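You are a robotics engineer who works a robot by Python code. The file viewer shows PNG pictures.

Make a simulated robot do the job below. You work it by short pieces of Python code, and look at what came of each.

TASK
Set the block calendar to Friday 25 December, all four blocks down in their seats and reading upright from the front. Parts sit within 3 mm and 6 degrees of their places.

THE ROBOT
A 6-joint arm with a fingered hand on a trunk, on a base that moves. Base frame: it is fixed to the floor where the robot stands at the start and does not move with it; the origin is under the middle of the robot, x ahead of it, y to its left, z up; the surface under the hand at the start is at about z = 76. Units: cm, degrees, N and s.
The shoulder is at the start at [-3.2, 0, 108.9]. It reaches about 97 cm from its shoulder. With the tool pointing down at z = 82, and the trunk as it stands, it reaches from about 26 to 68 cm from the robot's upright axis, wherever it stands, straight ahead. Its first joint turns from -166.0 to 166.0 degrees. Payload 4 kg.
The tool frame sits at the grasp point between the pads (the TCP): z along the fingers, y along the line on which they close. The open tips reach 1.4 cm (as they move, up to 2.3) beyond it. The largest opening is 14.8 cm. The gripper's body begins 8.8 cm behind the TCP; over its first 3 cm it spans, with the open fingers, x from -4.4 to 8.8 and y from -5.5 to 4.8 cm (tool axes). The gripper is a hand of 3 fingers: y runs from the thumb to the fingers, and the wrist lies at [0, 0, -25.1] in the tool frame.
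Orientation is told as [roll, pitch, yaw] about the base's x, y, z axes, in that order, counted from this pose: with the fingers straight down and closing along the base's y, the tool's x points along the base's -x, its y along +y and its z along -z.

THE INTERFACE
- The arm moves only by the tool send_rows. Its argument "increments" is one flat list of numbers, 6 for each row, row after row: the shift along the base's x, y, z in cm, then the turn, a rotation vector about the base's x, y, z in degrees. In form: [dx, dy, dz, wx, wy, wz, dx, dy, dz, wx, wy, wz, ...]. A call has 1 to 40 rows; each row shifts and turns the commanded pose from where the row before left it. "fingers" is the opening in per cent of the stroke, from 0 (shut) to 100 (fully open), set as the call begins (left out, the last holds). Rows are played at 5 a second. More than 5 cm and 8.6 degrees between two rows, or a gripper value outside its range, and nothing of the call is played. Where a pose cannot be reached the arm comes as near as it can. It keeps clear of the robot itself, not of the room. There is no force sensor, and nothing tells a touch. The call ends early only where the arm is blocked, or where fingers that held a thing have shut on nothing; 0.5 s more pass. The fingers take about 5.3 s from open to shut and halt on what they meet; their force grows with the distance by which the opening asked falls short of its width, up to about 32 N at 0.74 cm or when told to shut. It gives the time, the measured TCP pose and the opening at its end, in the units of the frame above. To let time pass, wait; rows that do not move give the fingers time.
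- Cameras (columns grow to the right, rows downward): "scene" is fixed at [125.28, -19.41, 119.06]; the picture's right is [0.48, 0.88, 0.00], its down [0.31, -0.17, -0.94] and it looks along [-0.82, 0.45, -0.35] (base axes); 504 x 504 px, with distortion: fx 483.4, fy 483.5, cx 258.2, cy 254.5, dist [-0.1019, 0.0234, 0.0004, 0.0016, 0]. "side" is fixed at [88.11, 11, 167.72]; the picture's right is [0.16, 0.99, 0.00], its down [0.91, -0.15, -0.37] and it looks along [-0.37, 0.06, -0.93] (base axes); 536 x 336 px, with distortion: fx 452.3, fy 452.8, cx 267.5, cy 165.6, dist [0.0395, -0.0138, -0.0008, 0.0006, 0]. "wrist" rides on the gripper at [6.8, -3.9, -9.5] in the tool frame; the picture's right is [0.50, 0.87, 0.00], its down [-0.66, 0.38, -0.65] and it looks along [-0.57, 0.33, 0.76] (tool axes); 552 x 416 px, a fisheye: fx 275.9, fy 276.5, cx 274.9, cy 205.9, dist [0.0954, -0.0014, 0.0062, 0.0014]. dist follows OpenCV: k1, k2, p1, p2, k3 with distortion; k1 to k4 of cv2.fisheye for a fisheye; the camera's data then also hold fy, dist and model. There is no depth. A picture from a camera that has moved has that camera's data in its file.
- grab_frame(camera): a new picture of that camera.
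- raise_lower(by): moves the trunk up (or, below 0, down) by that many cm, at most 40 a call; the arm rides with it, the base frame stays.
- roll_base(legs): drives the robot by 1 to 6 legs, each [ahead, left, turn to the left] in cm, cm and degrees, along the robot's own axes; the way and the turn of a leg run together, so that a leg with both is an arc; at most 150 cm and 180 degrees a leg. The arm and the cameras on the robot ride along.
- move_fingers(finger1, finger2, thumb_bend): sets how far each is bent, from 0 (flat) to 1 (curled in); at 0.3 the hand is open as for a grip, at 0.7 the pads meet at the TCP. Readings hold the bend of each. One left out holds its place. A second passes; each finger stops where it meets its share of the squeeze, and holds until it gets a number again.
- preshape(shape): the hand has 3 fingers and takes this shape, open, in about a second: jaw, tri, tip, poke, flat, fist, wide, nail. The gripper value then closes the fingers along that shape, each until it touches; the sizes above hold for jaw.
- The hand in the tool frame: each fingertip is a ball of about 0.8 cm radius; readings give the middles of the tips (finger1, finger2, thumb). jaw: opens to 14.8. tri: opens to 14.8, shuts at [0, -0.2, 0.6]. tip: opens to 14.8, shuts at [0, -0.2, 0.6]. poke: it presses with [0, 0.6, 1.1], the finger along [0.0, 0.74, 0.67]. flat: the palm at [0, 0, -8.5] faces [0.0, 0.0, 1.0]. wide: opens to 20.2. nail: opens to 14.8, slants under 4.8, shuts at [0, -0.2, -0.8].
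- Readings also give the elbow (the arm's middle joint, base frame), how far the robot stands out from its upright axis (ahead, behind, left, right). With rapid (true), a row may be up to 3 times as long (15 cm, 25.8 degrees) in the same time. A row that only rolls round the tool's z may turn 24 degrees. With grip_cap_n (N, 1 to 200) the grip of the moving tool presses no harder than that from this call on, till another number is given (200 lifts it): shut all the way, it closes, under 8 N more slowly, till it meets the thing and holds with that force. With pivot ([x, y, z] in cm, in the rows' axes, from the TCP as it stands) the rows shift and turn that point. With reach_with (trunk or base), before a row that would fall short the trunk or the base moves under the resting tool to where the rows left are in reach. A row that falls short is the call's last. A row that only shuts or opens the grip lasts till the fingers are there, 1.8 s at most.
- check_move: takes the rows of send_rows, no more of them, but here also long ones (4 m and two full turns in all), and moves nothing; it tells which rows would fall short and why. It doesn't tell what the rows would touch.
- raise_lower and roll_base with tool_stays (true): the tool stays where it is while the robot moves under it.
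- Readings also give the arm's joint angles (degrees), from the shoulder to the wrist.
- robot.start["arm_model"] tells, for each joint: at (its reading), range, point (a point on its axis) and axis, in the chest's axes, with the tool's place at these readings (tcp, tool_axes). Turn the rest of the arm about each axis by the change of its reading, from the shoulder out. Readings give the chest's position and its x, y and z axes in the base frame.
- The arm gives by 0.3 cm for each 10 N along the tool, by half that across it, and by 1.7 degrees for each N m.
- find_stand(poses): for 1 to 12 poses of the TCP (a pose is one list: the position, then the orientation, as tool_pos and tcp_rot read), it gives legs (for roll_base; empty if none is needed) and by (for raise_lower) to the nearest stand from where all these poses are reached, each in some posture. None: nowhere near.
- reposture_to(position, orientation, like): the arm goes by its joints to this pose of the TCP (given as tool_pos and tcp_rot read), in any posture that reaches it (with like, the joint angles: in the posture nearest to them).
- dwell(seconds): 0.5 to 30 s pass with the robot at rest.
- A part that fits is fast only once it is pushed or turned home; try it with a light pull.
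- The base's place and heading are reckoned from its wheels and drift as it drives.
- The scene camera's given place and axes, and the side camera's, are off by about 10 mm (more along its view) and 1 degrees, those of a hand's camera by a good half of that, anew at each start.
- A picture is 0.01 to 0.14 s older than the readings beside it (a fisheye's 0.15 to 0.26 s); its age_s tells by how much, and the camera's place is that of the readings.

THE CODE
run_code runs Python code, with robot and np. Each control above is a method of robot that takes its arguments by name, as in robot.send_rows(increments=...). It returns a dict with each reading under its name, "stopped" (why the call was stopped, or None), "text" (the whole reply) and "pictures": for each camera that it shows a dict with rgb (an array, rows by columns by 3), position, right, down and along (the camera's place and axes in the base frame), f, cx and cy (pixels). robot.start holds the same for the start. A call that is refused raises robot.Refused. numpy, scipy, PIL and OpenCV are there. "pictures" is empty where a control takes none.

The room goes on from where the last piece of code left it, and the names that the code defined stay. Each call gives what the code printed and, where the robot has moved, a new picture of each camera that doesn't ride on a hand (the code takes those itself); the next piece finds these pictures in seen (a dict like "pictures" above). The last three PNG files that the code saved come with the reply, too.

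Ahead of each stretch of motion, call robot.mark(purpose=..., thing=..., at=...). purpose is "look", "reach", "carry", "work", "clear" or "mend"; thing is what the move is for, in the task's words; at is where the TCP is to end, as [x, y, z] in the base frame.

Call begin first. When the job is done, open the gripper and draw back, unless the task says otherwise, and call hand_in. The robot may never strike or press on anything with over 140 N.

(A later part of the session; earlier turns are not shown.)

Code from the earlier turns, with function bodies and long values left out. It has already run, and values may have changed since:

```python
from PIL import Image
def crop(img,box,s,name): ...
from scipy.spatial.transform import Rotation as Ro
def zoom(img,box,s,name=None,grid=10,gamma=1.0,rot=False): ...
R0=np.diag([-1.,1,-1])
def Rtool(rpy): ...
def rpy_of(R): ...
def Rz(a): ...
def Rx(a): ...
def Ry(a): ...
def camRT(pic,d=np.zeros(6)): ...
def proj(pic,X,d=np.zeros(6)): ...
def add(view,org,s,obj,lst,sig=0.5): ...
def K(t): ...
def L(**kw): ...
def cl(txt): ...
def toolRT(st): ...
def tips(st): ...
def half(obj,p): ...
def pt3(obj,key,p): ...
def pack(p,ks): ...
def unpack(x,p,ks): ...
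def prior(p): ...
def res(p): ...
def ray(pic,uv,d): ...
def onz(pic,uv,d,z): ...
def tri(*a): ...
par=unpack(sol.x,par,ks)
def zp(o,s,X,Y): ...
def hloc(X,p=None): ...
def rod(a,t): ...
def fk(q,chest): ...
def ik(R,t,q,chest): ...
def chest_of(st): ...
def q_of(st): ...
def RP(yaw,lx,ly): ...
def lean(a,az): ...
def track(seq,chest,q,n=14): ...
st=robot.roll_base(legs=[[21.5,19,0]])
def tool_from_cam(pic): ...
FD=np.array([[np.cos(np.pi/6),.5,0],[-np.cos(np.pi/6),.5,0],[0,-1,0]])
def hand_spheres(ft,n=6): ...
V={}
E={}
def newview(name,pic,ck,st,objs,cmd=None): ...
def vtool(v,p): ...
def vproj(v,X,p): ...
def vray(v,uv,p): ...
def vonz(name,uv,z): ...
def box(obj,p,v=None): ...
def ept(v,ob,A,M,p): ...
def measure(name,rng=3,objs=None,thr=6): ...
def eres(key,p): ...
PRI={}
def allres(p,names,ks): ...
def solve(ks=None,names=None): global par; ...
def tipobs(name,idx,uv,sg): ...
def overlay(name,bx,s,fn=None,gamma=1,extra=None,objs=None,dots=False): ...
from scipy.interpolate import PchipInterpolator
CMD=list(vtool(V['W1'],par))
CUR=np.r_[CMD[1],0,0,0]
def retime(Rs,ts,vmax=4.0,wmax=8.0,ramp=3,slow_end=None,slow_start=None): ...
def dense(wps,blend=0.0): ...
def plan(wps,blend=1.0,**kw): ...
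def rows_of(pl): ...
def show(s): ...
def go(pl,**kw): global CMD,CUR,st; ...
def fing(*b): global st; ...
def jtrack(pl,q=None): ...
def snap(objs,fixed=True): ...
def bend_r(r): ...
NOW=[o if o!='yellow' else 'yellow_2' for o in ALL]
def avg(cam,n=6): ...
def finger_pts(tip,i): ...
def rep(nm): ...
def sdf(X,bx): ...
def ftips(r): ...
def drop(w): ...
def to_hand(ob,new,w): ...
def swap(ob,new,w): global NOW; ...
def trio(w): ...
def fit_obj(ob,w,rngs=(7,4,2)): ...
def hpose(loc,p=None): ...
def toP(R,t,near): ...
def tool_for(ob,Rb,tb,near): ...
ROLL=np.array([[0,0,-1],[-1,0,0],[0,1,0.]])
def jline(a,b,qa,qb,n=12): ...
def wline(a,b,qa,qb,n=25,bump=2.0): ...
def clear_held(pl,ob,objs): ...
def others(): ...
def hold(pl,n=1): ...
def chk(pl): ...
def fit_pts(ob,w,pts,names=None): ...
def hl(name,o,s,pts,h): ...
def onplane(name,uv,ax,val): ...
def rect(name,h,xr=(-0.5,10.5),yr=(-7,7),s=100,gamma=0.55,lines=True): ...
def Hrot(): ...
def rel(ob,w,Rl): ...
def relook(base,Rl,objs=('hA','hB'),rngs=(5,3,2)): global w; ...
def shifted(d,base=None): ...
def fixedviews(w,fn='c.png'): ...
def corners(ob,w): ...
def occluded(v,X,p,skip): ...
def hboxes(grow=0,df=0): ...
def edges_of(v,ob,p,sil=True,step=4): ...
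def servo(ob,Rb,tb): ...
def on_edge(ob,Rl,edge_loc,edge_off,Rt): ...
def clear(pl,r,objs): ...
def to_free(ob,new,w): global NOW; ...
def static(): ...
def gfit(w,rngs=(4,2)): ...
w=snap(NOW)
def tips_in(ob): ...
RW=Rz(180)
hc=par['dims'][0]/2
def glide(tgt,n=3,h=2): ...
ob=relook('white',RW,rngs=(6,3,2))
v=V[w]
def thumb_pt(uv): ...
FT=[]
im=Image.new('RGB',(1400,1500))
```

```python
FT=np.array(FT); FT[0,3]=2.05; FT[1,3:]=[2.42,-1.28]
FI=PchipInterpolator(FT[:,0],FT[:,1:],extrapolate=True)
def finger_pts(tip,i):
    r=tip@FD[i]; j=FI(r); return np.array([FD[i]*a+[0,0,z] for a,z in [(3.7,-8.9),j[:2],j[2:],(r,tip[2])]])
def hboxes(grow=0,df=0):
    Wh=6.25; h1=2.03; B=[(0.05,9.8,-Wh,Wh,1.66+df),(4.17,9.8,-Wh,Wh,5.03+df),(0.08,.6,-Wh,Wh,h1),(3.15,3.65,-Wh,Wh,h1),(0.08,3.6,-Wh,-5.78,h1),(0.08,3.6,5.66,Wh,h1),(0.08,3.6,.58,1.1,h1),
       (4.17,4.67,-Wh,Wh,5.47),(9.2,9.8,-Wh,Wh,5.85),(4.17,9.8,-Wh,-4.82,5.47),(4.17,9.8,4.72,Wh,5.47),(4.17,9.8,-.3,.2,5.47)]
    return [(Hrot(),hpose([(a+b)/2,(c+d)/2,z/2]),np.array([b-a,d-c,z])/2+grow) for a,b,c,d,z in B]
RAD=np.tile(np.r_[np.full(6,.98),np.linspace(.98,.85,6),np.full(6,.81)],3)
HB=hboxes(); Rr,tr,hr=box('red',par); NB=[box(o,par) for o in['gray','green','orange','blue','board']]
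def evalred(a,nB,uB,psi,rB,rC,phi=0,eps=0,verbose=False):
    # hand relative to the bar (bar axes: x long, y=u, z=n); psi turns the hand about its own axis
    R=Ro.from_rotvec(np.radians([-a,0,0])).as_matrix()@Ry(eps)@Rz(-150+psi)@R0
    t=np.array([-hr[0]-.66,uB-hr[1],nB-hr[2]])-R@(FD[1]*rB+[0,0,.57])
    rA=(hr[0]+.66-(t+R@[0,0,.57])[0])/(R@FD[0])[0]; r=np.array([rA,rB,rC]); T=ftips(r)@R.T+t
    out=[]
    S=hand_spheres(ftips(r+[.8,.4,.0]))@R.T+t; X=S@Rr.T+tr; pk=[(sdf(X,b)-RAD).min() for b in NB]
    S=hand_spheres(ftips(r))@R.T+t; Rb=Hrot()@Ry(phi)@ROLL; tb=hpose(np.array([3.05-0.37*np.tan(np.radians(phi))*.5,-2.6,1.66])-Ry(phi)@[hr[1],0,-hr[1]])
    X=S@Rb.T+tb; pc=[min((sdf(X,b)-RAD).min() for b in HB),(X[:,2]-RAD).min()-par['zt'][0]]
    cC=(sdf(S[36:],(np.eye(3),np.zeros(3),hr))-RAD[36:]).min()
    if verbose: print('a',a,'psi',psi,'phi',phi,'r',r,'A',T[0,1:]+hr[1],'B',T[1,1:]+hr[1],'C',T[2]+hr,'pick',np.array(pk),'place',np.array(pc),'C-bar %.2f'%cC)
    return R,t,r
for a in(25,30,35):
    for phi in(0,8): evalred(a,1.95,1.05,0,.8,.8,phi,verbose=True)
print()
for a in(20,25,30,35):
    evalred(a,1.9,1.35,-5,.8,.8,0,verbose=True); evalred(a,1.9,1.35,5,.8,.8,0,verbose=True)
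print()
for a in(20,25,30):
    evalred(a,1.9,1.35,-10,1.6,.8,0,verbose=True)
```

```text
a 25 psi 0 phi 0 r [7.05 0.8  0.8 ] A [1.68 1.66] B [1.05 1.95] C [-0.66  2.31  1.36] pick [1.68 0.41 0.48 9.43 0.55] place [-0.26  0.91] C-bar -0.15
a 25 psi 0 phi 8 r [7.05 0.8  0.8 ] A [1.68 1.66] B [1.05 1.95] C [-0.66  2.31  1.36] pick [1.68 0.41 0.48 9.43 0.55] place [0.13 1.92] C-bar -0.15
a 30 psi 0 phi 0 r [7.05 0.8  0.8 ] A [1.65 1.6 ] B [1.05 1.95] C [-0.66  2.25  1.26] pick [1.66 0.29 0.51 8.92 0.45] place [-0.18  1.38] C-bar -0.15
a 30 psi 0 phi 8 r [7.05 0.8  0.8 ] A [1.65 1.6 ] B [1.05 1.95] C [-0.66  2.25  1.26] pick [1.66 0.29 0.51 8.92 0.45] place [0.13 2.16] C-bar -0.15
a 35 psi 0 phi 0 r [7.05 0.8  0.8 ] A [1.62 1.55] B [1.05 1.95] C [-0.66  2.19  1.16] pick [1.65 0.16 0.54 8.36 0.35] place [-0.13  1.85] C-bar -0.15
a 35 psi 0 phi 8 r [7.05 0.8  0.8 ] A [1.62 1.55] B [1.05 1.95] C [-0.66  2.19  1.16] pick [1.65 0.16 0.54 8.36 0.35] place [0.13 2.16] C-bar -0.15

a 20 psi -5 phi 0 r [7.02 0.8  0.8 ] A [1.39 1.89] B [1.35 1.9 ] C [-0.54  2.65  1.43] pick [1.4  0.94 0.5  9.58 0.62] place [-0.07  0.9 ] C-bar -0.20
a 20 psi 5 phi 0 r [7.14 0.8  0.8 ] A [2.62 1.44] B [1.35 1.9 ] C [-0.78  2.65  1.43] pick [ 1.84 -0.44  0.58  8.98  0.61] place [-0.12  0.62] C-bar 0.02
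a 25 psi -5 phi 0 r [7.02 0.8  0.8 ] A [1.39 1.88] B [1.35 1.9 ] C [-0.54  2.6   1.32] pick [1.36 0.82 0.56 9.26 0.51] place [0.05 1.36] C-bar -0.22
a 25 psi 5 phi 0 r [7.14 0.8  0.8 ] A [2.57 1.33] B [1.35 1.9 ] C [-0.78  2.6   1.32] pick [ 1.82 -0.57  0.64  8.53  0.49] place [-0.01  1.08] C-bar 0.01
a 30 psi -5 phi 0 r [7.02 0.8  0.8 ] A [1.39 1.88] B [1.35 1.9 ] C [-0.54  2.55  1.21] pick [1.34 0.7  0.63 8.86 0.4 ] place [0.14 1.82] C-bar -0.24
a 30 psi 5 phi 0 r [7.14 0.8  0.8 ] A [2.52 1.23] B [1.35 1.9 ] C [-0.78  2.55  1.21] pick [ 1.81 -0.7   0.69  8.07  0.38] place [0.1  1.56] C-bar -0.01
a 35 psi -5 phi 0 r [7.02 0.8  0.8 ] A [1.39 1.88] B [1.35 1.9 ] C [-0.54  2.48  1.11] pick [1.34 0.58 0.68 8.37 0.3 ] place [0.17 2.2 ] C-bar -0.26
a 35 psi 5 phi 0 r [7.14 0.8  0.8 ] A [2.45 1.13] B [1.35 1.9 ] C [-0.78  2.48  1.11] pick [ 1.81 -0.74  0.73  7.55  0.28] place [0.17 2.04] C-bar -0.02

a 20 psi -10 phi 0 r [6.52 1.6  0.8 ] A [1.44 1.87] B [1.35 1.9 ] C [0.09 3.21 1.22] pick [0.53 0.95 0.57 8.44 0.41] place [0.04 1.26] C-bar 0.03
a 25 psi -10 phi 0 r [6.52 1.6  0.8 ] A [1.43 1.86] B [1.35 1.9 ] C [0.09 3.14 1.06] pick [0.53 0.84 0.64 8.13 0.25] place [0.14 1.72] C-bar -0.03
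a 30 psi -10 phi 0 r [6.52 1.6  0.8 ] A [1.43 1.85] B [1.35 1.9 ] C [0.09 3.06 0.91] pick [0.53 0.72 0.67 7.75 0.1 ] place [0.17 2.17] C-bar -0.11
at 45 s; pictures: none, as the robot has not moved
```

```python
to_free(ob,'white_f',w)
Rg,tg_,rr=evalred(32,1.88,1.2,-1.5,.8,.8,0,verbose=True)
gR=toP(Rr@Rg,Rr@tg_+tr,-150); hovR=gR.copy(); hovR[:3]+=Rr@[-0.3,0,4.2]; print(gR)
rel_r=[7.9,2.4,5.6]
a=CUR+[0,0,4.5,0,0,0]; b=hovR+[0,1,3,0,0,0]
pl=plan([a,b,hovR],blend=1.0,slow_start=1.2,slow_end=1.2); print(len(pl),jtrack(pl)[-1].round(0))
c=clear(dense([CUR]+list(pl))[::4],rel_r,NOW); print(c)
if chk(pl) and min(c.values())>0.1:
    robot.mark(purpose='clear',thing='white number block (2)',at=[float(x) for x in a[:3]])
    fing(*[bend_r(r) for r in rel_r])
    w=snap(NOW)
    for r in(4,2): measure(w,r,['hA','hB','yellow_f','blue']); solve(['d'+w],[w])
    fit_obj('white_f',w,(3,2)); l,a_=rel('white_f',w,RW); overlay(w,(100,0,452,316),3,'b.png',gamma=0.7)
    if l[2]<7.36 and abs(a_).max()<2:
        robot.mark(purpose='reach',thing='red month block (DEC)',at=[float(x) for x in gR[:3]])
        go(pl); fing(None,bend_r(1.2),bend_r(1.2)); w=snap(NOW); overlay(w,(0,0,552,416),2,'a.png')
```

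```text
a 32 psi -1.5 phi 0 r [7.04 0.8  0.8 ] A [1.62 1.62] B [1.2  1.88] C [-0.62  2.37  1.15] pick [1.54 0.29 0.58 8.71 0.34] place [0.01 1.76] C-bar -0.19
[  69.01    0.33   78.83 -149.24   -1.26   31.98]
16 [  1.  41.  94. -48.  45.  96.   0.]
{'white_f': 0.25, 'yellow_f': 0.64, 'red': 3.04, 'orange': 3.83, 'gray': 3.56, 'green': 3.21, 'blue': 5.97, 'board': 2.49, 'table': 3.3, 'holder': 1.31}
every row is in reach
{'t': 46.2, 'tool_pos': [76.19, 37.32, 84.2], 'tcp_rot': [0.2, -1.4, -102.2], 'finger_gap': 7.32, 'bend': [0.49, 0.61, 0.44], 'fingertips': [[3.87, 2.14, 1.28], [-2.06, 1.24, 0.61], [-0.02, -5.74, 0.57]], 'joint angles': [-20.9, 53.8, 0.0, 56.6, -5.2, 61.6, 35.3], 'chest position': [10.61, 14.29, 109.38], 'stopped': None}
r [4.42 2.4  5.74]
white_f [74.07 37.49 83.24] [ -0.79  -0.04 167.74] par [ 74.07  37.49  83.24  -0.07  -1.17 167.74] sd [0.01 0.02 0.02 0.47 0.35 0.28]
white_f centre [6.85 2.51 7.23] bottom centre [6.85 2.54 5.04] rot [0.79 0.04 0.1 ]
{'t': 49.9, 'tool_pos': [68.63, 0.3, 82.73], 'tcp_rot': [28.6, -14.7, -152.7], 'finger_gap': 10.38, 'bend': [0.31, 0.61, 0.44], 'fingertips': [[6.84, 3.97, 0.57], [-2.06, 1.24, 0.61], [-0.04, -5.55, 0.56]], 'joint angles': [0.8, 41.0, 0.0, 93.9, -47.8, 45.0, 95.4], 'chest position': [10.61, 14.29, 109.38], 'stopped': None}
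rows 16 err [-0.08 -0.02 -0.3 ] [0.12 0.12 0.28]
{'t': 51.2, 'tool_pos': [68.64, 0.3, 82.71], 'tcp_rot': [28.6, -14.7, -152.7], 'finger_gap': 8.07, 'bend': [0.31, 0.67, 0.63], 'fingertips': [[6.84, 3.97, 0.57], [-1.2, 0.7, 0.65], [0.03, -2.55, 0.79]], 'joint angles': [0.8, 41.0, 0.0, 93.9, -47.8, 45.0, 95.4], 'chest position': [10.61, 14.29, 109.38], 'stopped': None}
r [7.91 1.39 2.55]
at 51 s; pictures: scene, side, b.png, a.png
```

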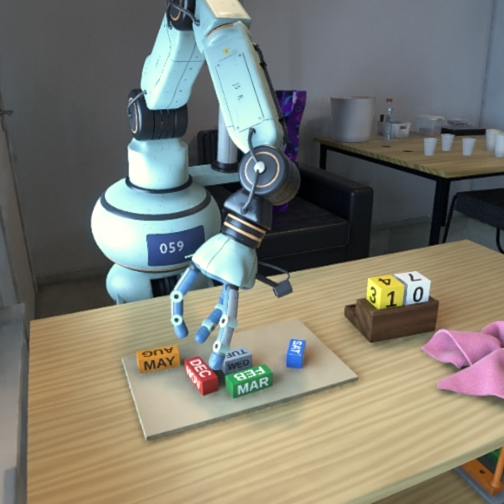

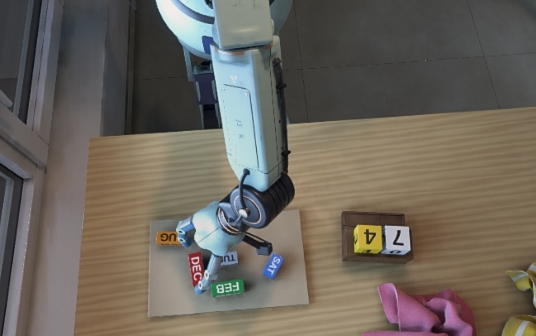

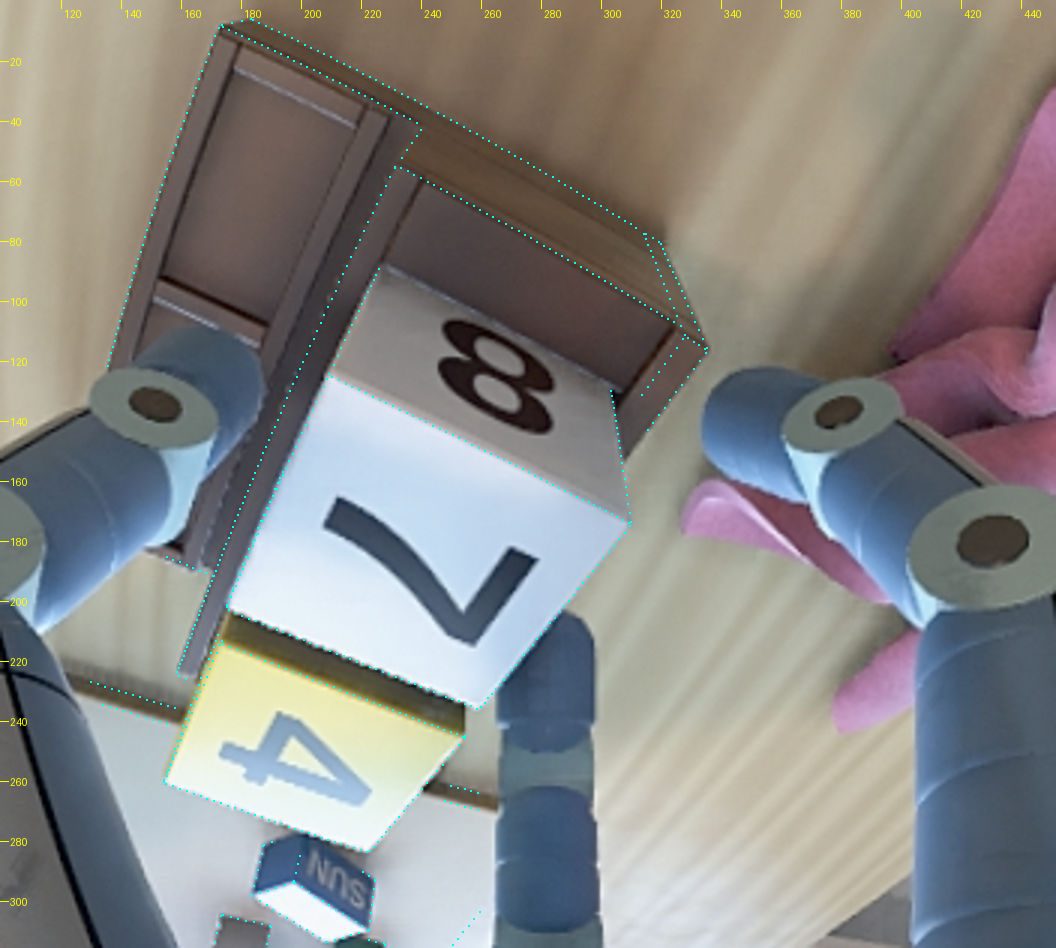

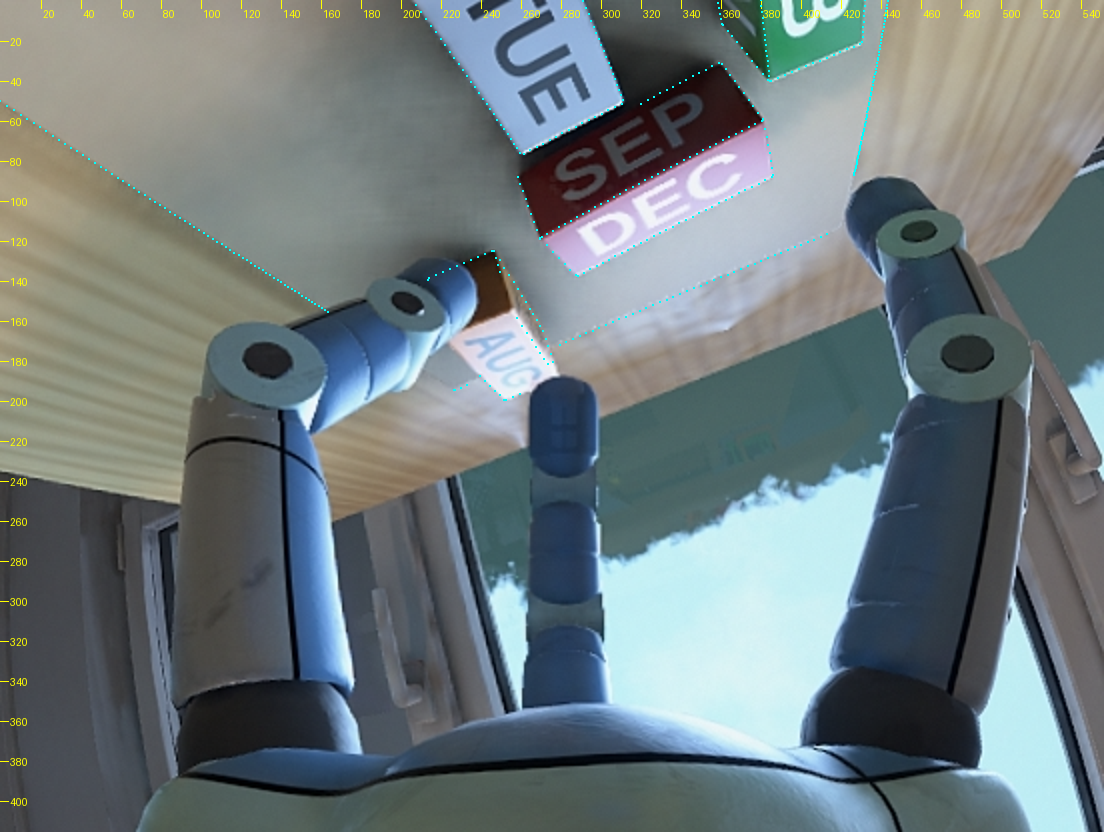

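```python
gfit(w)
Rr,tr,hr=box('red',par)
def corrected(R,t,k=1.0):
    Rm,tm=vtool(V[w],par); dR=Ro.from_rotvec(k*Ro.from_matrix(CMD[0]@Rm.T).as_rotvec()).as_matrix(); return toP(dR@R,t+k*(CMD[1]-tm),CUR[3])
print(vtool(V[w],par)[1]-CMD[1])
gR=corrected(Rr@Rg,Rr@(tg_+[-0.08,0,0.02])+tr,0.7); p1=gR.copy(); p1[:3]+=Rr@[-0.25,-0.12,0.25]
pl=hold(plan([p1,gR],blend=0.1,vmax=1.3,slow_end=0.5),2); print(clear(dense([CUR]+list(pl))[::8],[7.9,1.3,1.3],NOW))
go(pl); w=snap(NOW)
for r in (4,2): measure(w,r,static()); solve(['d'+w],[w])
R,t=vtool(V[w],par); print((np.array(st['fingertips'])@R.T+t-tr)@Rr+hr, (t-tr)@Rr-tg_); overlay(w,(150,30,502,290),3,'a.png',gamma=.8)
overlay('S'+w[1:],(150,300,290,420),7,'b.png')
```

```text
W22 {'red': '49 -0.10/0.13', 'orange': '25 -0.20/0.26', 'gray': '34 -0.09/0.14', 'green': '23 0.36/0.36', 'board': '15 0.15/0.15'}
cw [-0.35  0.59 -0.57  0.19  0.12  0.14]
zt [76.]
zb [76.81]
dims [4.37 2.37 6.13 4.36]
holder [ 66.85  36.51 -12.35]
hd [12.57  9.85  4.2   1.96  5.55  5.95]
dW22 [-0.01  0.02  0.02  0.02 -0.1  -0.05]
red [72.35 -0.45  2.16]
orange [ 65.47  -4.5  -10.09]
gray [71.41  5.45 -2.11]
green [76.86  4.98 -1.22]
blue [ 74.24  14.3  -40.32]
[-0.12 -0.12 -0.26]
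{'white_f': 20.22, 'yellow_f': 15.98, 'red': 0.12, 'orange': 0.41, 'gray': 1.65, 'green': 0.37, 'blue': 3.04, 'board': 0.32, 'table': 1.13, 'holder': 14.58}
{'t': 53.5, 'tool_pos': [69.25, 0.3, 78.8], 'tcp_rot': [28.9, -14.4, -153.3], 'finger_gap': 7.24, 'bend': [0.31, 0.67, 0.67], 'fingertips': [[6.84, 3.97, 0.57], [-1.2, 0.7, 0.65], [0.09, -1.28, 0.5]], 'joint angles': [0.6, 46.2, 0.0, 91.5, -50.3, 43.3, 99.5], 'chest position': [10.6, 14.29, 109.38], 'stopped': None}
rows 9 err [ 0.24 -0.1  -0.22] [ 0.18 -0.27  0.03]
[[ 7.75  1.54  1.64]
 [-0.88  0.7   2.05]
 [-0.68  2.78  0.93]] [ 0.09 -0.03 -0.03]
at 53 s; pictures: scene, side, a.png, b.png
```

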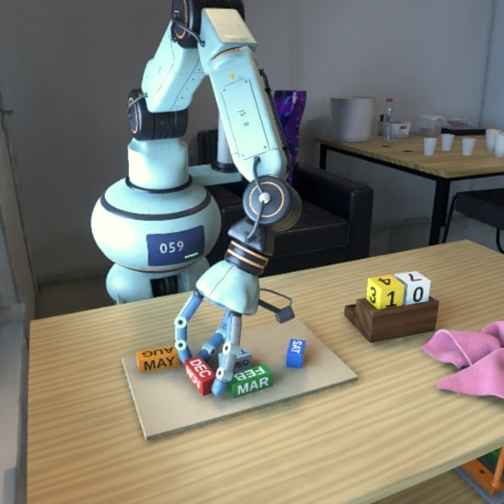

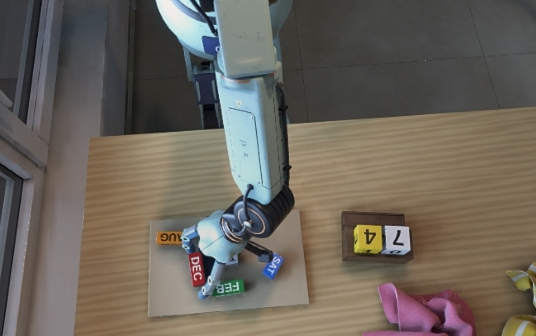

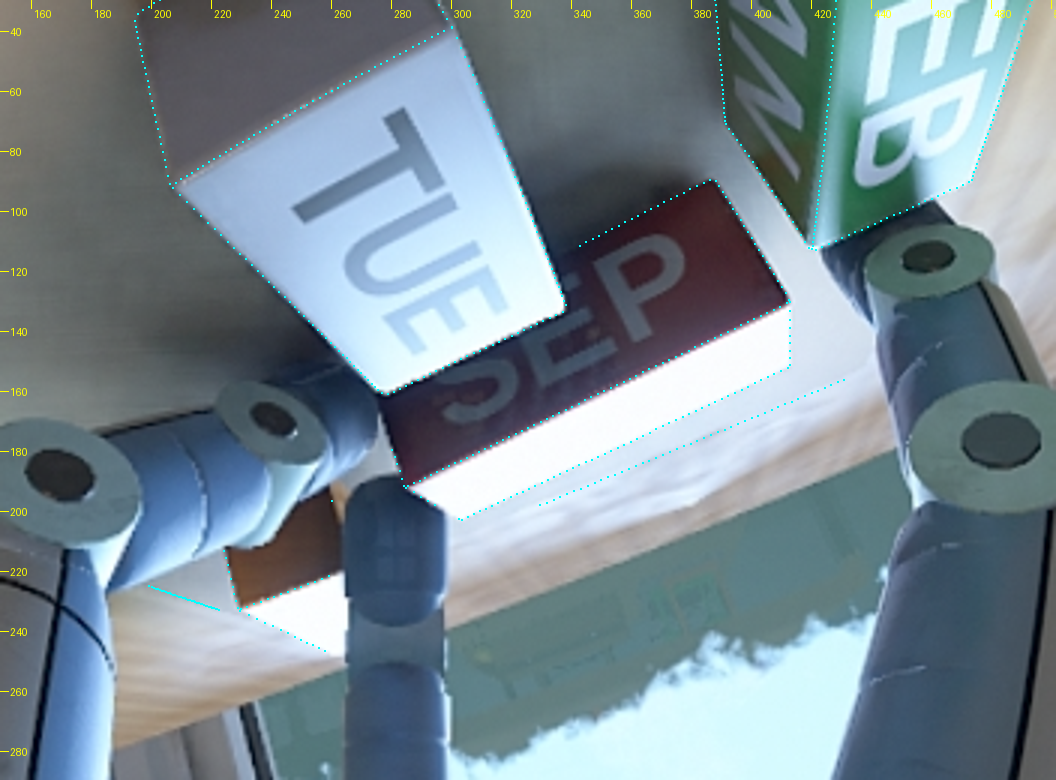

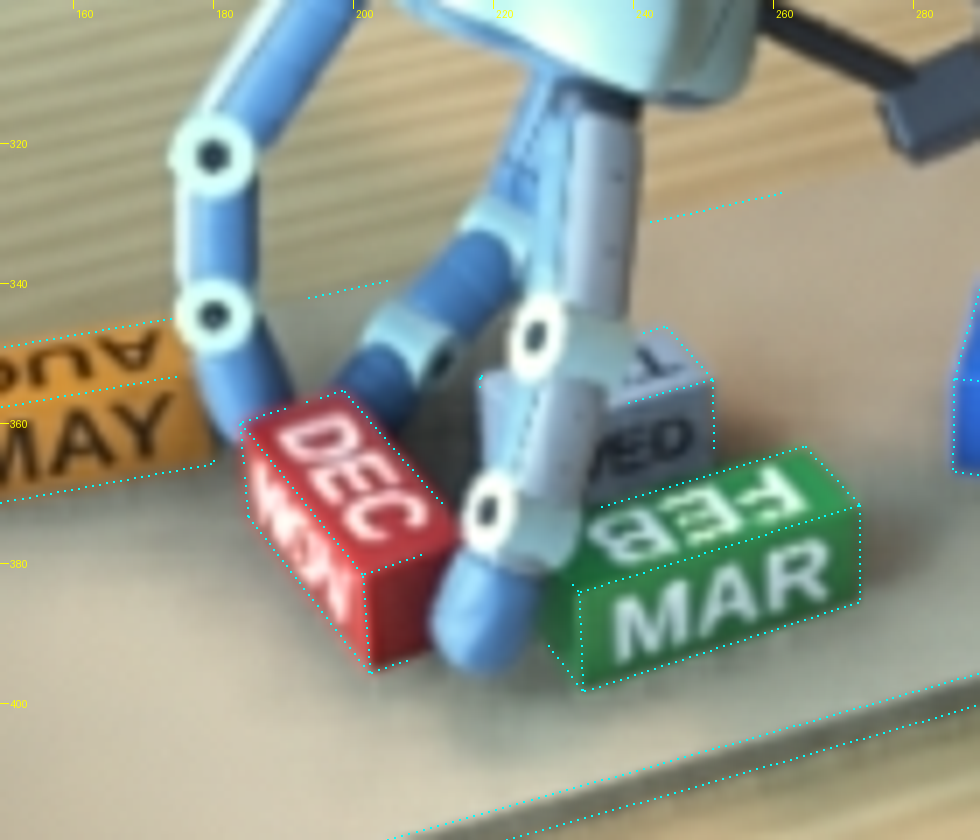

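```python
t2=CUR.copy(); t2[:3]+=Rr@[-0.34,-0.06,0.0]
go(np.array([t2]))
fing(bend_r(6.2),0.70,0.70)
ob=relook('red',np.eye(3),rngs=(7,4,2)); print(tips_in(ob)+hr); overlay(w,(150,30,502,290),3,'a.png',gamma=.8,dots=True)
overlay('S'+w[1:],(150,300,290,420),7,'b.png')
```

```text
{'t': 54.3, 'tool_pos': [68.77, 0.17, 78.67], 'tcp_rot': [28.8, -14.4, -153.2], 'finger_gap': 7.05, 'bend': [0.31, 0.67, 0.68], 'fingertips': [[6.84, 3.97, 0.57], [-1.2, 0.7, 0.65], [-0.09, -1.02, 0.57]], 'joint angles': [0.8, 46.0, 0.0, 92.4, -50.8, 42.8, 100.1], 'chest position': [10.62, 14.28, 109.38], 'stopped': None}
rows 1 err [ 0.1  -0.16 -0.35] [ 0.27 -0.23  0.1 ]
{'t': 55.6, 'tool_pos': [68.76, 0.16, 78.69], 'tcp_rot': [29.0, -14.4, -153.4], 'finger_gap': 6.16, 'bend': [0.35, 0.69, 0.7], 'fingertips': [[6.33, 3.56, 0.67], [-0.87, 0.48, 0.69], [-0.01, -0.82, 0.59]], 'joint angles': [0.8, 46.0, 0.0, 92.4, -50.9, 42.8, 100.1], 'chest position': [10.61, 14.29, 109.38], 'stopped': None}
r [7.26 0.99 0.82]
red_h13 [72.28 -0.41 78.02] [1.08 0.3  1.41] par [   3.02    1.83    0.94 -142.78  -36.93    9.83] sd [0.01 0.02 0.02 0.41 0.71 0.62]
d [ 0.01 -0.02  0.01  0.05  0.03  0.09]
W24 {'orange': '8 0.05/0.13', 'gray': '48 0.02/0.13', 'green': '38 -0.03/0.17', 'red_h13': '44 0.00/0.10'}
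red_h13 centre [ 13.21 -34.9    2.02] bottom centre [ 13.2  -34.87   0.83] rot [ 1.05  0.43 13.77]
[[ 6.8   1.42  1.41]
 [-0.99  0.71  1.72]
 [-0.87  2.06  0.96]]
at 56 s; pictures: scene, side, a.png, b.png
```

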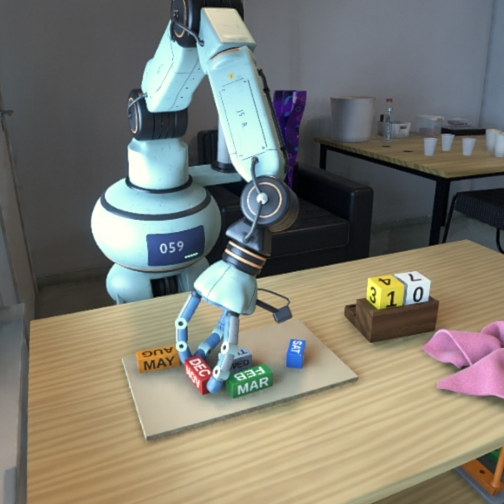

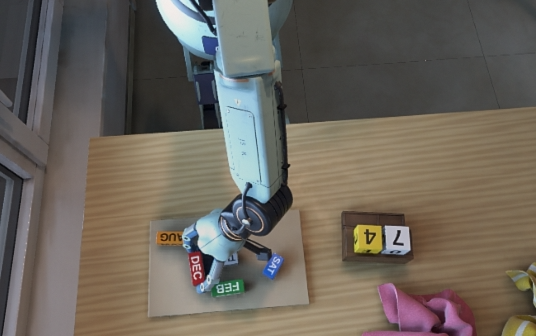

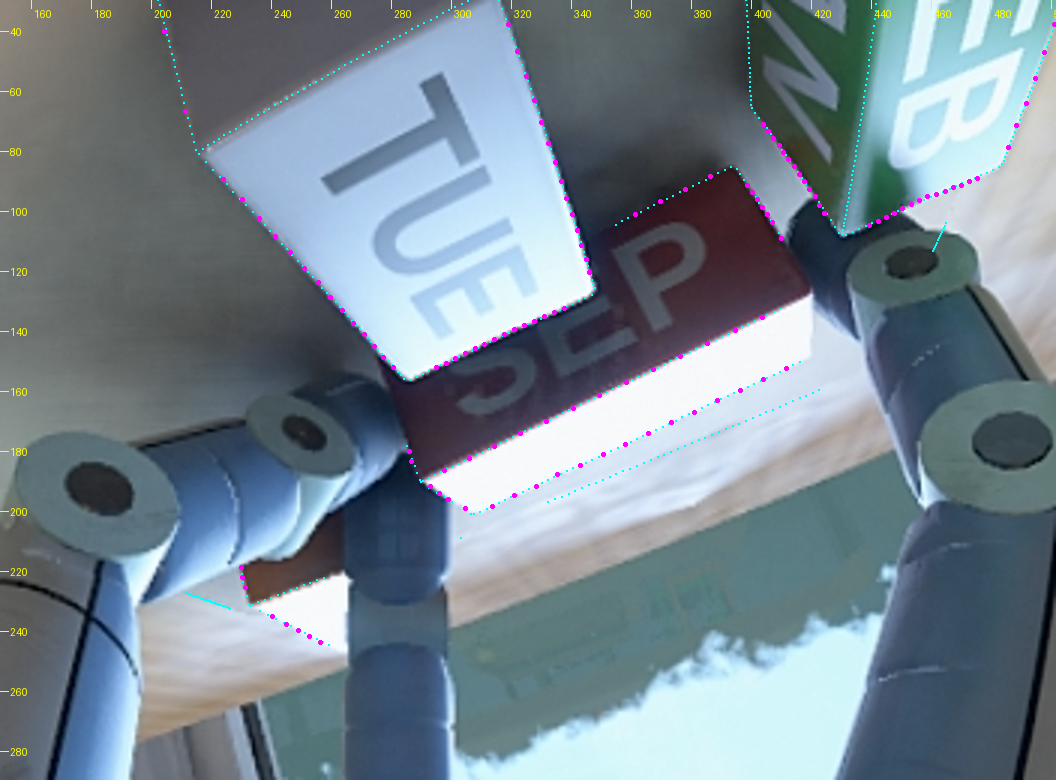

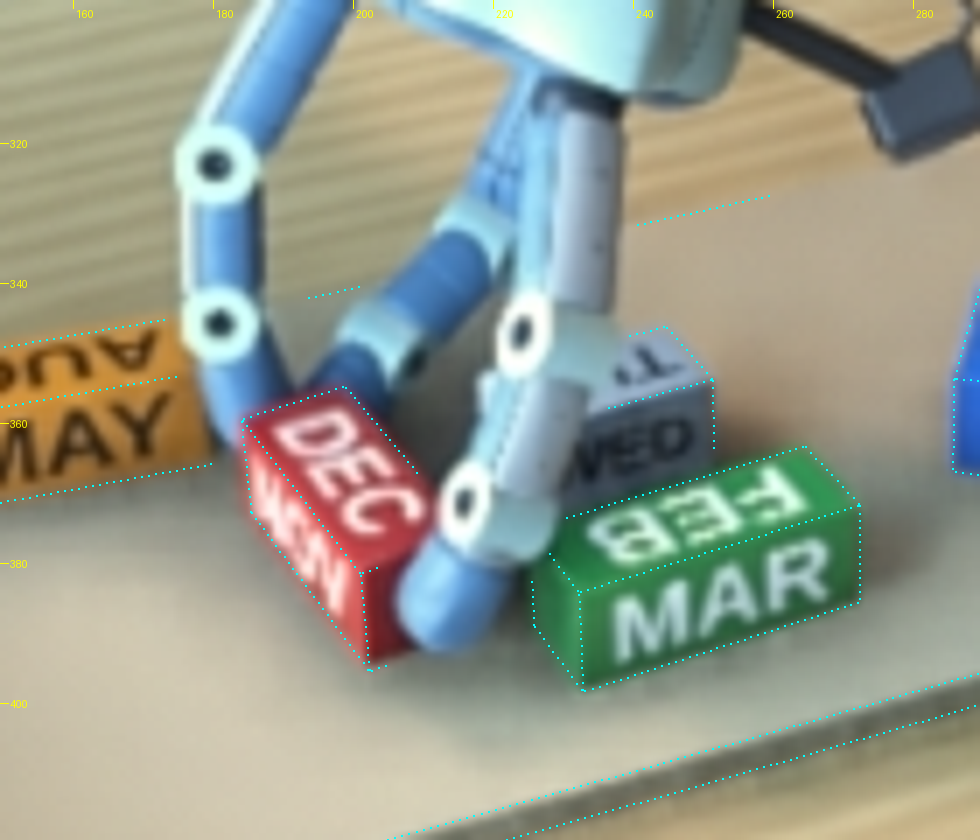

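```python
for k in [k for k in E if k[1]==ob]: E.pop(k)
PRI[ob]=(par[ob].copy(),np.ones(6))
print(robot.grab_frame(camera='wrist')['text'])
ob=relook('red',np.eye(3),rngs=(7,4,2)); print(tips_in(ob)+hr); overlay(w,(150,30,502,290),3,'a.png',gamma=.8,dots=True)
def red_pose(phi,th,corner=(3.05,-5.68,1.66)):
    Rt=Rx(th)@Ry(phi); return Hrot()@Rt@ROLL,hpose(np.array(corner)-Rt@[hr[1],-hr[0],-hr[1]])
for phi,th in[(0,0),(0,3),(5,2),(8,0),(8,1.5),(12,0),(15,0)]:
    v_=tool_for(ob,*red_pose(phi,th),-252); c=clear([v_],[7.1,.82,.82],['yellow_f','white_f']); print(phi,th,c)
```

```text
taken
red_h14 [72.29 -0.41 78.02] [1.07 0.31 1.38] par [   3.02    1.83    0.94 -142.78  -36.99    9.8 ] sd [0.01 0.02 0.02 0.41 0.71 0.62]
d [ 0.01 -0.02  0.01  0.05  0.03  0.1 ]
W25 {'orange': '8 0.04/0.13', 'gray': '49 -0.00/0.13', 'green': '38 -0.01/0.17', 'red_h14': '45 0.01/0.11'}
red_h14 centre [ 13.21 -34.9    2.02] bottom centre [ 13.2  -34.88   0.83] rot [ 1.03  0.44 13.73]
[[ 6.8   1.42  1.41]
 [-0.99  0.71  1.72]
 [-0.87  2.06  0.96]]
0 0 {'yellow_f': 2.62, 'white_f': 2.06, 'table': 1.56, 'holder': -0.31}
0 3 {'yellow_f': 2.44, 'white_f': 1.92, 'table': 2.02, 'holder': 0.07}
5 2 {'yellow_f': 2.32, 'white_f': 1.76, 'table': 2.11, 'holder': 0.1}
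8 0 {'yellow_f': 2.34, 'white_f': 1.69, 'table': 1.95, 'holder': -0.04}
8 1.5 {'yellow_f': 2.25, 'white_f': 1.64, 'table': 2.14, 'holder': 0.13}
12 0 {'yellow_f': 2.21, 'white_f': 1.49, 'table': 2.06, 'holder': 0.07}
15 0 {'yellow_f': 2.12, 'white_f': 1.32, 'table': 2.14, 'holder': 0.14}
at 56 s; pictures: a.png
```

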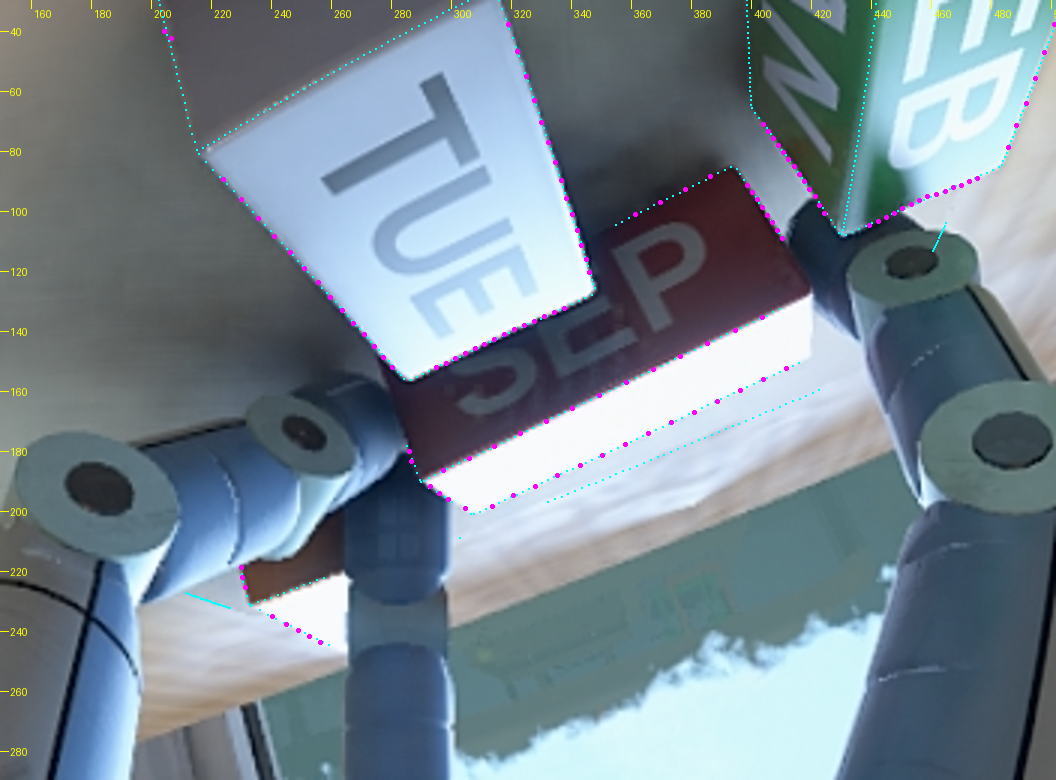

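```python
for k in [k for k in E if k[1]==ob]: E.pop(k)
par[ob]=par[ob].copy(); par[ob][:3]-=FD[0]*0.2; PRI[ob]=(par[ob].copy(),np.ones(6))
tgt=tool_for(ob,*red_pose(3,2,(2.85,-5.68,3.5)),-252); print(tgt)
a0=CUR+[0,-0.1,2,0,0,0]; a=CUR+[0,0.3,6,0,0,0]; b=shifted([-1.5,0,3],tgt)
wp=wline(a,b,q_of(st),[-32,50,123,45,-60,140],bump=1.5)
pl=hold(plan([a0]+wp+[tgt],blend=1.0,slow_end=0.8,slow_start=1.0),2); pl=np.r_[[CUR,CUR],pl]; J=jtrack(pl); print(len(pl),J[:,3:6].T.round(0))
dn=dense([CUR]+list(pl))[::4]; c1=clear(dn,[7.1,.82,.82],others()); c2=clear_held(dn[8:],ob,[o for o in others() if o!='hA']); print(c1,c2)
if chk(pl) and min(c1.values())>0.1 and min(c2.values())>0.5:
    robot.mark(purpose='carry',thing='red month block (DEC)',at=[float(x) for x in tgt[:3]-[0,0,1.8]])
    go(pl); ob=relook('red',ROLL,rngs=(8,4,2)); print(corners(ob,w),tips_in(ob)+hr)
    overlay(w,(150,0,502,290),3,'a.png',gamma=0.7,dots=True); rect(w,2.03,(-0.5,4.5)).save('b.png'); fixedviews(w)
```

```text
[  68.06   36.91   81.61 -255.03  -52.79   11.18]
[  0.  39.  94. -46.  47.  94.] [-38.  40. 117.  62. -50. 133.]
28 [[-51. -51. -50. -50. -48. -45. -40. -35. -30. -25. -20. -15.  -9.  -4.   1.  12.  18.  25.  33.  41.  50.  58.  61.  60.  59.  59.  59.  59.]
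 [ 43.  43.  44.  44.  45.  45.  41.  37.  32.  28.  23.  18.  13.   8.   2.  -4. -10. -17. -24. -31. -39. -46. -50. -50. -50. -50. -50. -50.]
 [100. 100. 100.  99.  97.  95.  97.  99. 100. 102. 104. 106. 108. 111. 115. 113. 116. 119. 122. 125. 128. 131. 133. 134. 135. 135. 135. 135.]]
{'white_f': 1.97, 'yellow_f': 1.8, 'orange': 0.64, 'gray': 1.86, 'green': 0.42, 'blue': 3.08, 'board': 0.51, 'table': 1.32, 'holder': 1.55} {'white_f': 1.81, 'yellow_f': 1.64, 'orange': 1.94, 'gray': 2.33, 'green': 1.21, 'blue': 5.56, 'board': 3.0, 'hB': 1.38, 'hC': 6.37}
every row is in reach
{'t': 61.4, 'tool_pos': [68.2, 36.8, 81.4], 'tcp_rot': [-50.7, 21.6, 94.9], 'finger_gap': 5.98, 'bend': [0.37, 0.7, 0.69], 'fingertips': [[6.06, 3.46, 0.59], [-0.78, 0.41, 0.55], [-0.03, -0.81, 0.6]], 'joint angles': [-36.3, 44.9, 0.0, 113.9, 58.4, -50.0, 134.8], 'chest position': [10.62, 14.29, 109.38], 'stopped': None}
rows 28 err [ 0.14 -0.11 -0.21] [-0.12  0.06  0.19]
red_h15 [68.11 33.51 80.74] [  94.33    4.63 -101.38] par [   2.78    1.61    0.99 -134.6   -38.11   10.05] sd [0.01 0.03 0.05 0.97 1.69 1.59]
d [-0.1   0.01  0.15  0.15  0.16  0.14]
W26 {'white_f': '87 -0.03/0.26', 'yellow_f': '59 -0.20/0.27', 'hA': '14 -0.63/0.82', 'hB': '15 -0.16/0.18', 'red_h15': '40 -0.17/0.30'}
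red_h15 centre [ 1.88 -2.66  4.74] bottom centre [ 1.96 -2.56  3.57] rot [ 4.65 -4.29  0.8 ]
[[ 0.73  0.48  3.72]
 [ 0.84 -5.63  3.23]
 [ 3.09  0.51  3.9 ]
 [ 3.2  -5.6   3.41]] [[ 6.8   1.62  1.59]
 [-0.63  0.76  1.88]
 [-0.6   1.81  0.91]]
at 61 s; pictures: scene, side, a.png, b.png, c.png
```

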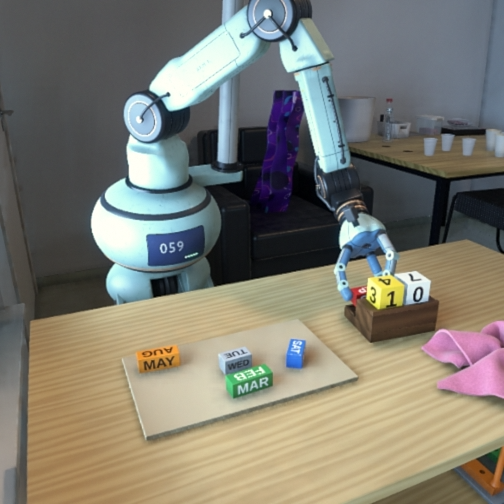

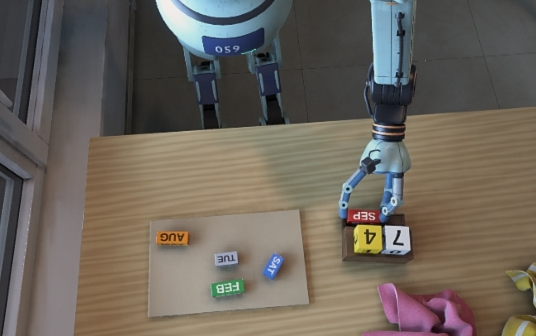

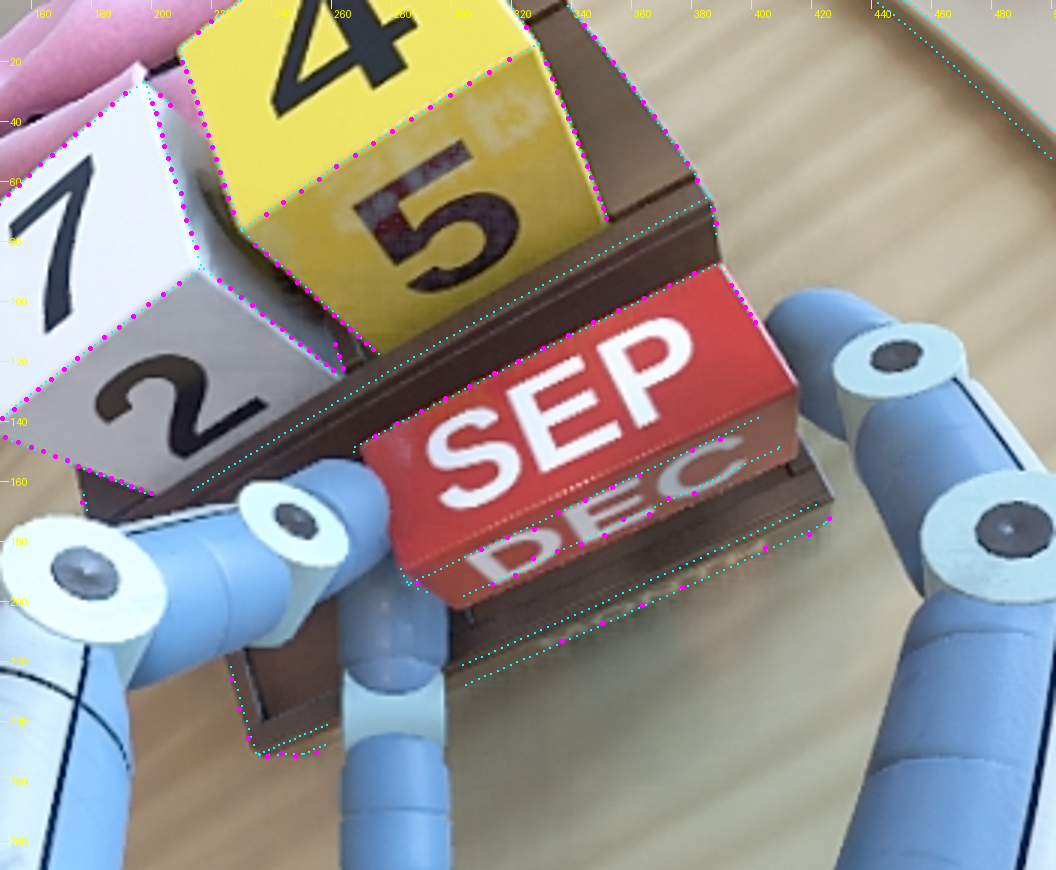

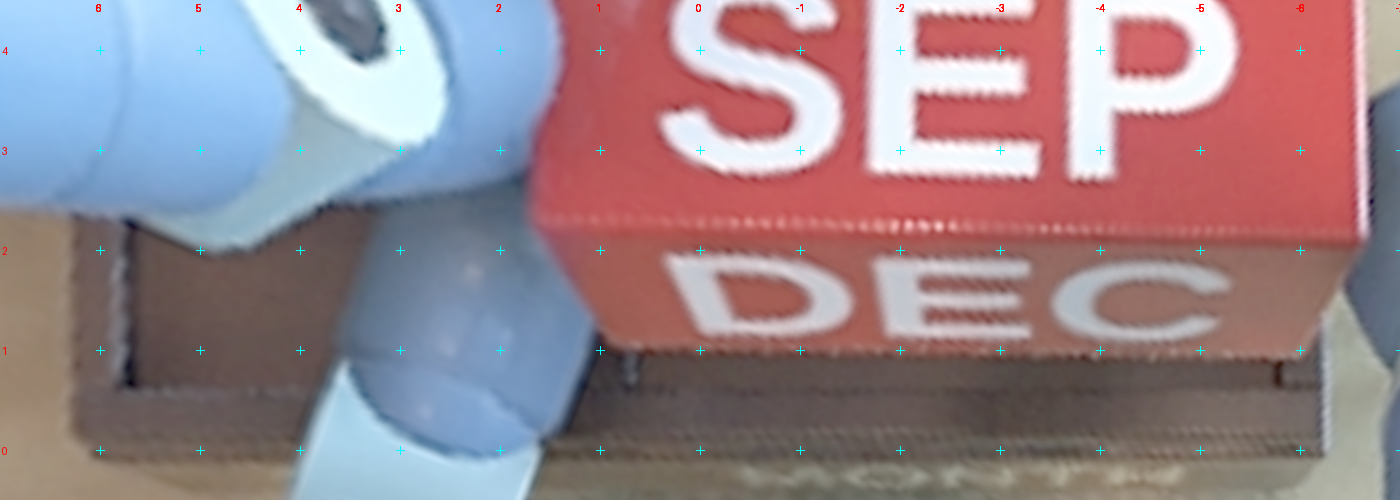

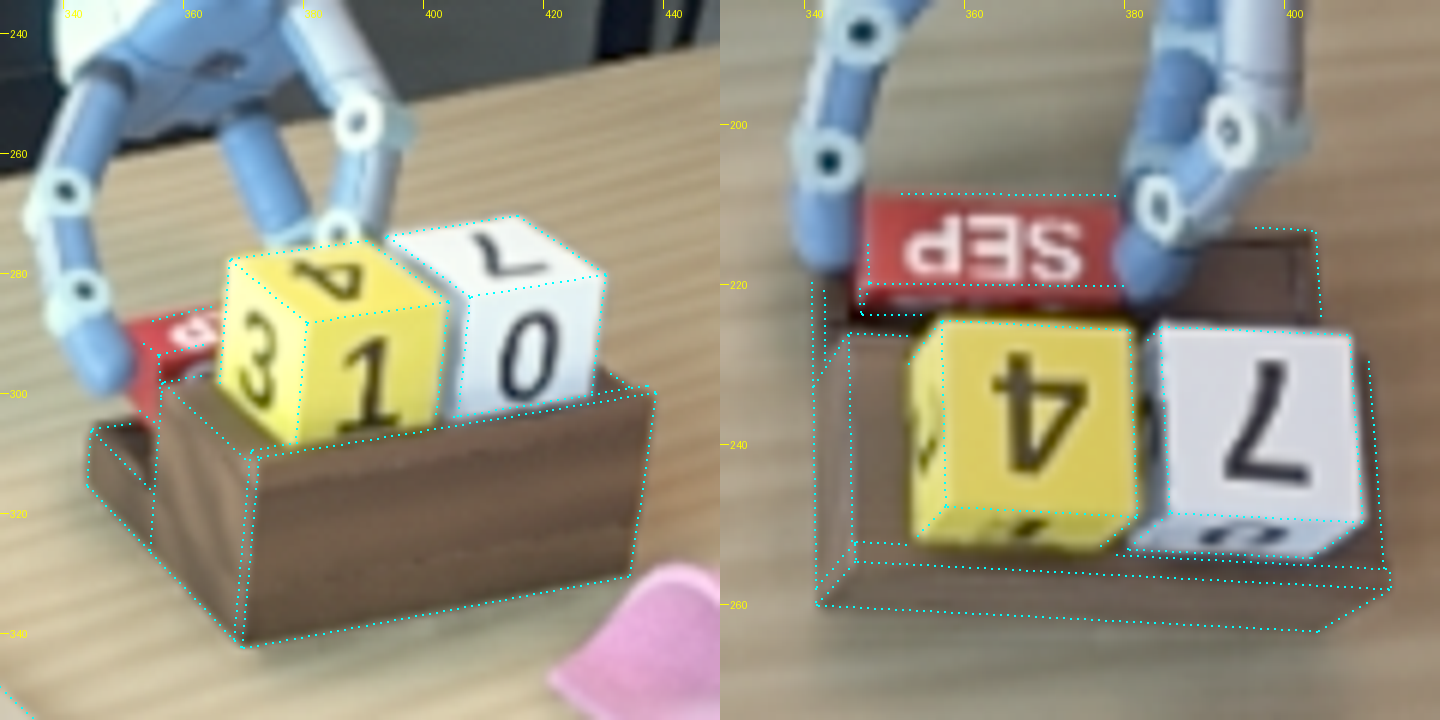

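```python
RC=[(k,zp((150,0),3,x,y)) for k,x,y in[('++-',721,263),('-+-',356,448),('+++',800,388),('-++',404,571),('+-+',796,454),('--+',455,612)]]
for k in [k for k in E if k[1]==ob]: E.pop(k)
fit_pts(ob,w,RC); rel(ob,w,ROLL)
def prune_holder(w):
    k=(w,'hA')
    if k in E:
        A=E[k][0]; keep=~((A[:,0]==-1)&(A[:,2]==-1))
        if keep.any(): E[k]=tuple(x[keep] for x in E[k])
        else: E.pop(k)
prune_holder(w)
fit_obj(ob,w,(1.5,1.5)); solve(['d'+w,ob,'white_f','yellow_f']); rel(ob,w,ROLL); rel('white_f',w,RW); rel('yellow_f',w,ROLL); print(par['d'+w],corners(ob,w),tips_in(ob)+hr)
overlay(w,(240,65,440,235),6,'a.png',gamma=0.7,dots=True); rect(w,2.03,(-0.5,4.5)).save('b.png')
```

```text
red_h15 centre [ 1.82 -2.72  4.71] bottom centre [ 1.73 -2.65  3.53] rot [3.25 4.12 0.39]
red_h15 [68.05 33.49 80.7 ] [  84.61    2.93 -102.16] par [   2.78    1.68    0.97 -144.54  -38.69    8.85] sd [0.01 0.02 0.04 0.67 1.28 1.25]
red_h15 centre [ 1.86 -2.7   4.67] bottom centre [ 1.75 -2.65  3.5 ] rot [2.43 5.28 0.19]
white_f centre [6.87 2.48 7.2 ] bottom centre [6.88 2.5  5.02] rot [ 0.45 -0.23  0.17]
yellow_f centre [ 6.97 -2.58  7.21] bottom centre [ 6.97 -2.58  5.02] rot [ 0.03  0.05 -0.24]
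[-0.06 -0.01  0.1   0.02  0.04  0.2 ] [[ 0.57  0.41  3.73]
 [ 0.57 -5.72  3.47]
 [ 2.92  0.42  3.52]
 [ 2.93 -5.7   3.26]] [[ 6.79  1.44  1.52]
 [-0.66  0.8   1.8 ]
 [-0.61  2.    1.03]]
at 61 s; pictures: a.png, b.png
```

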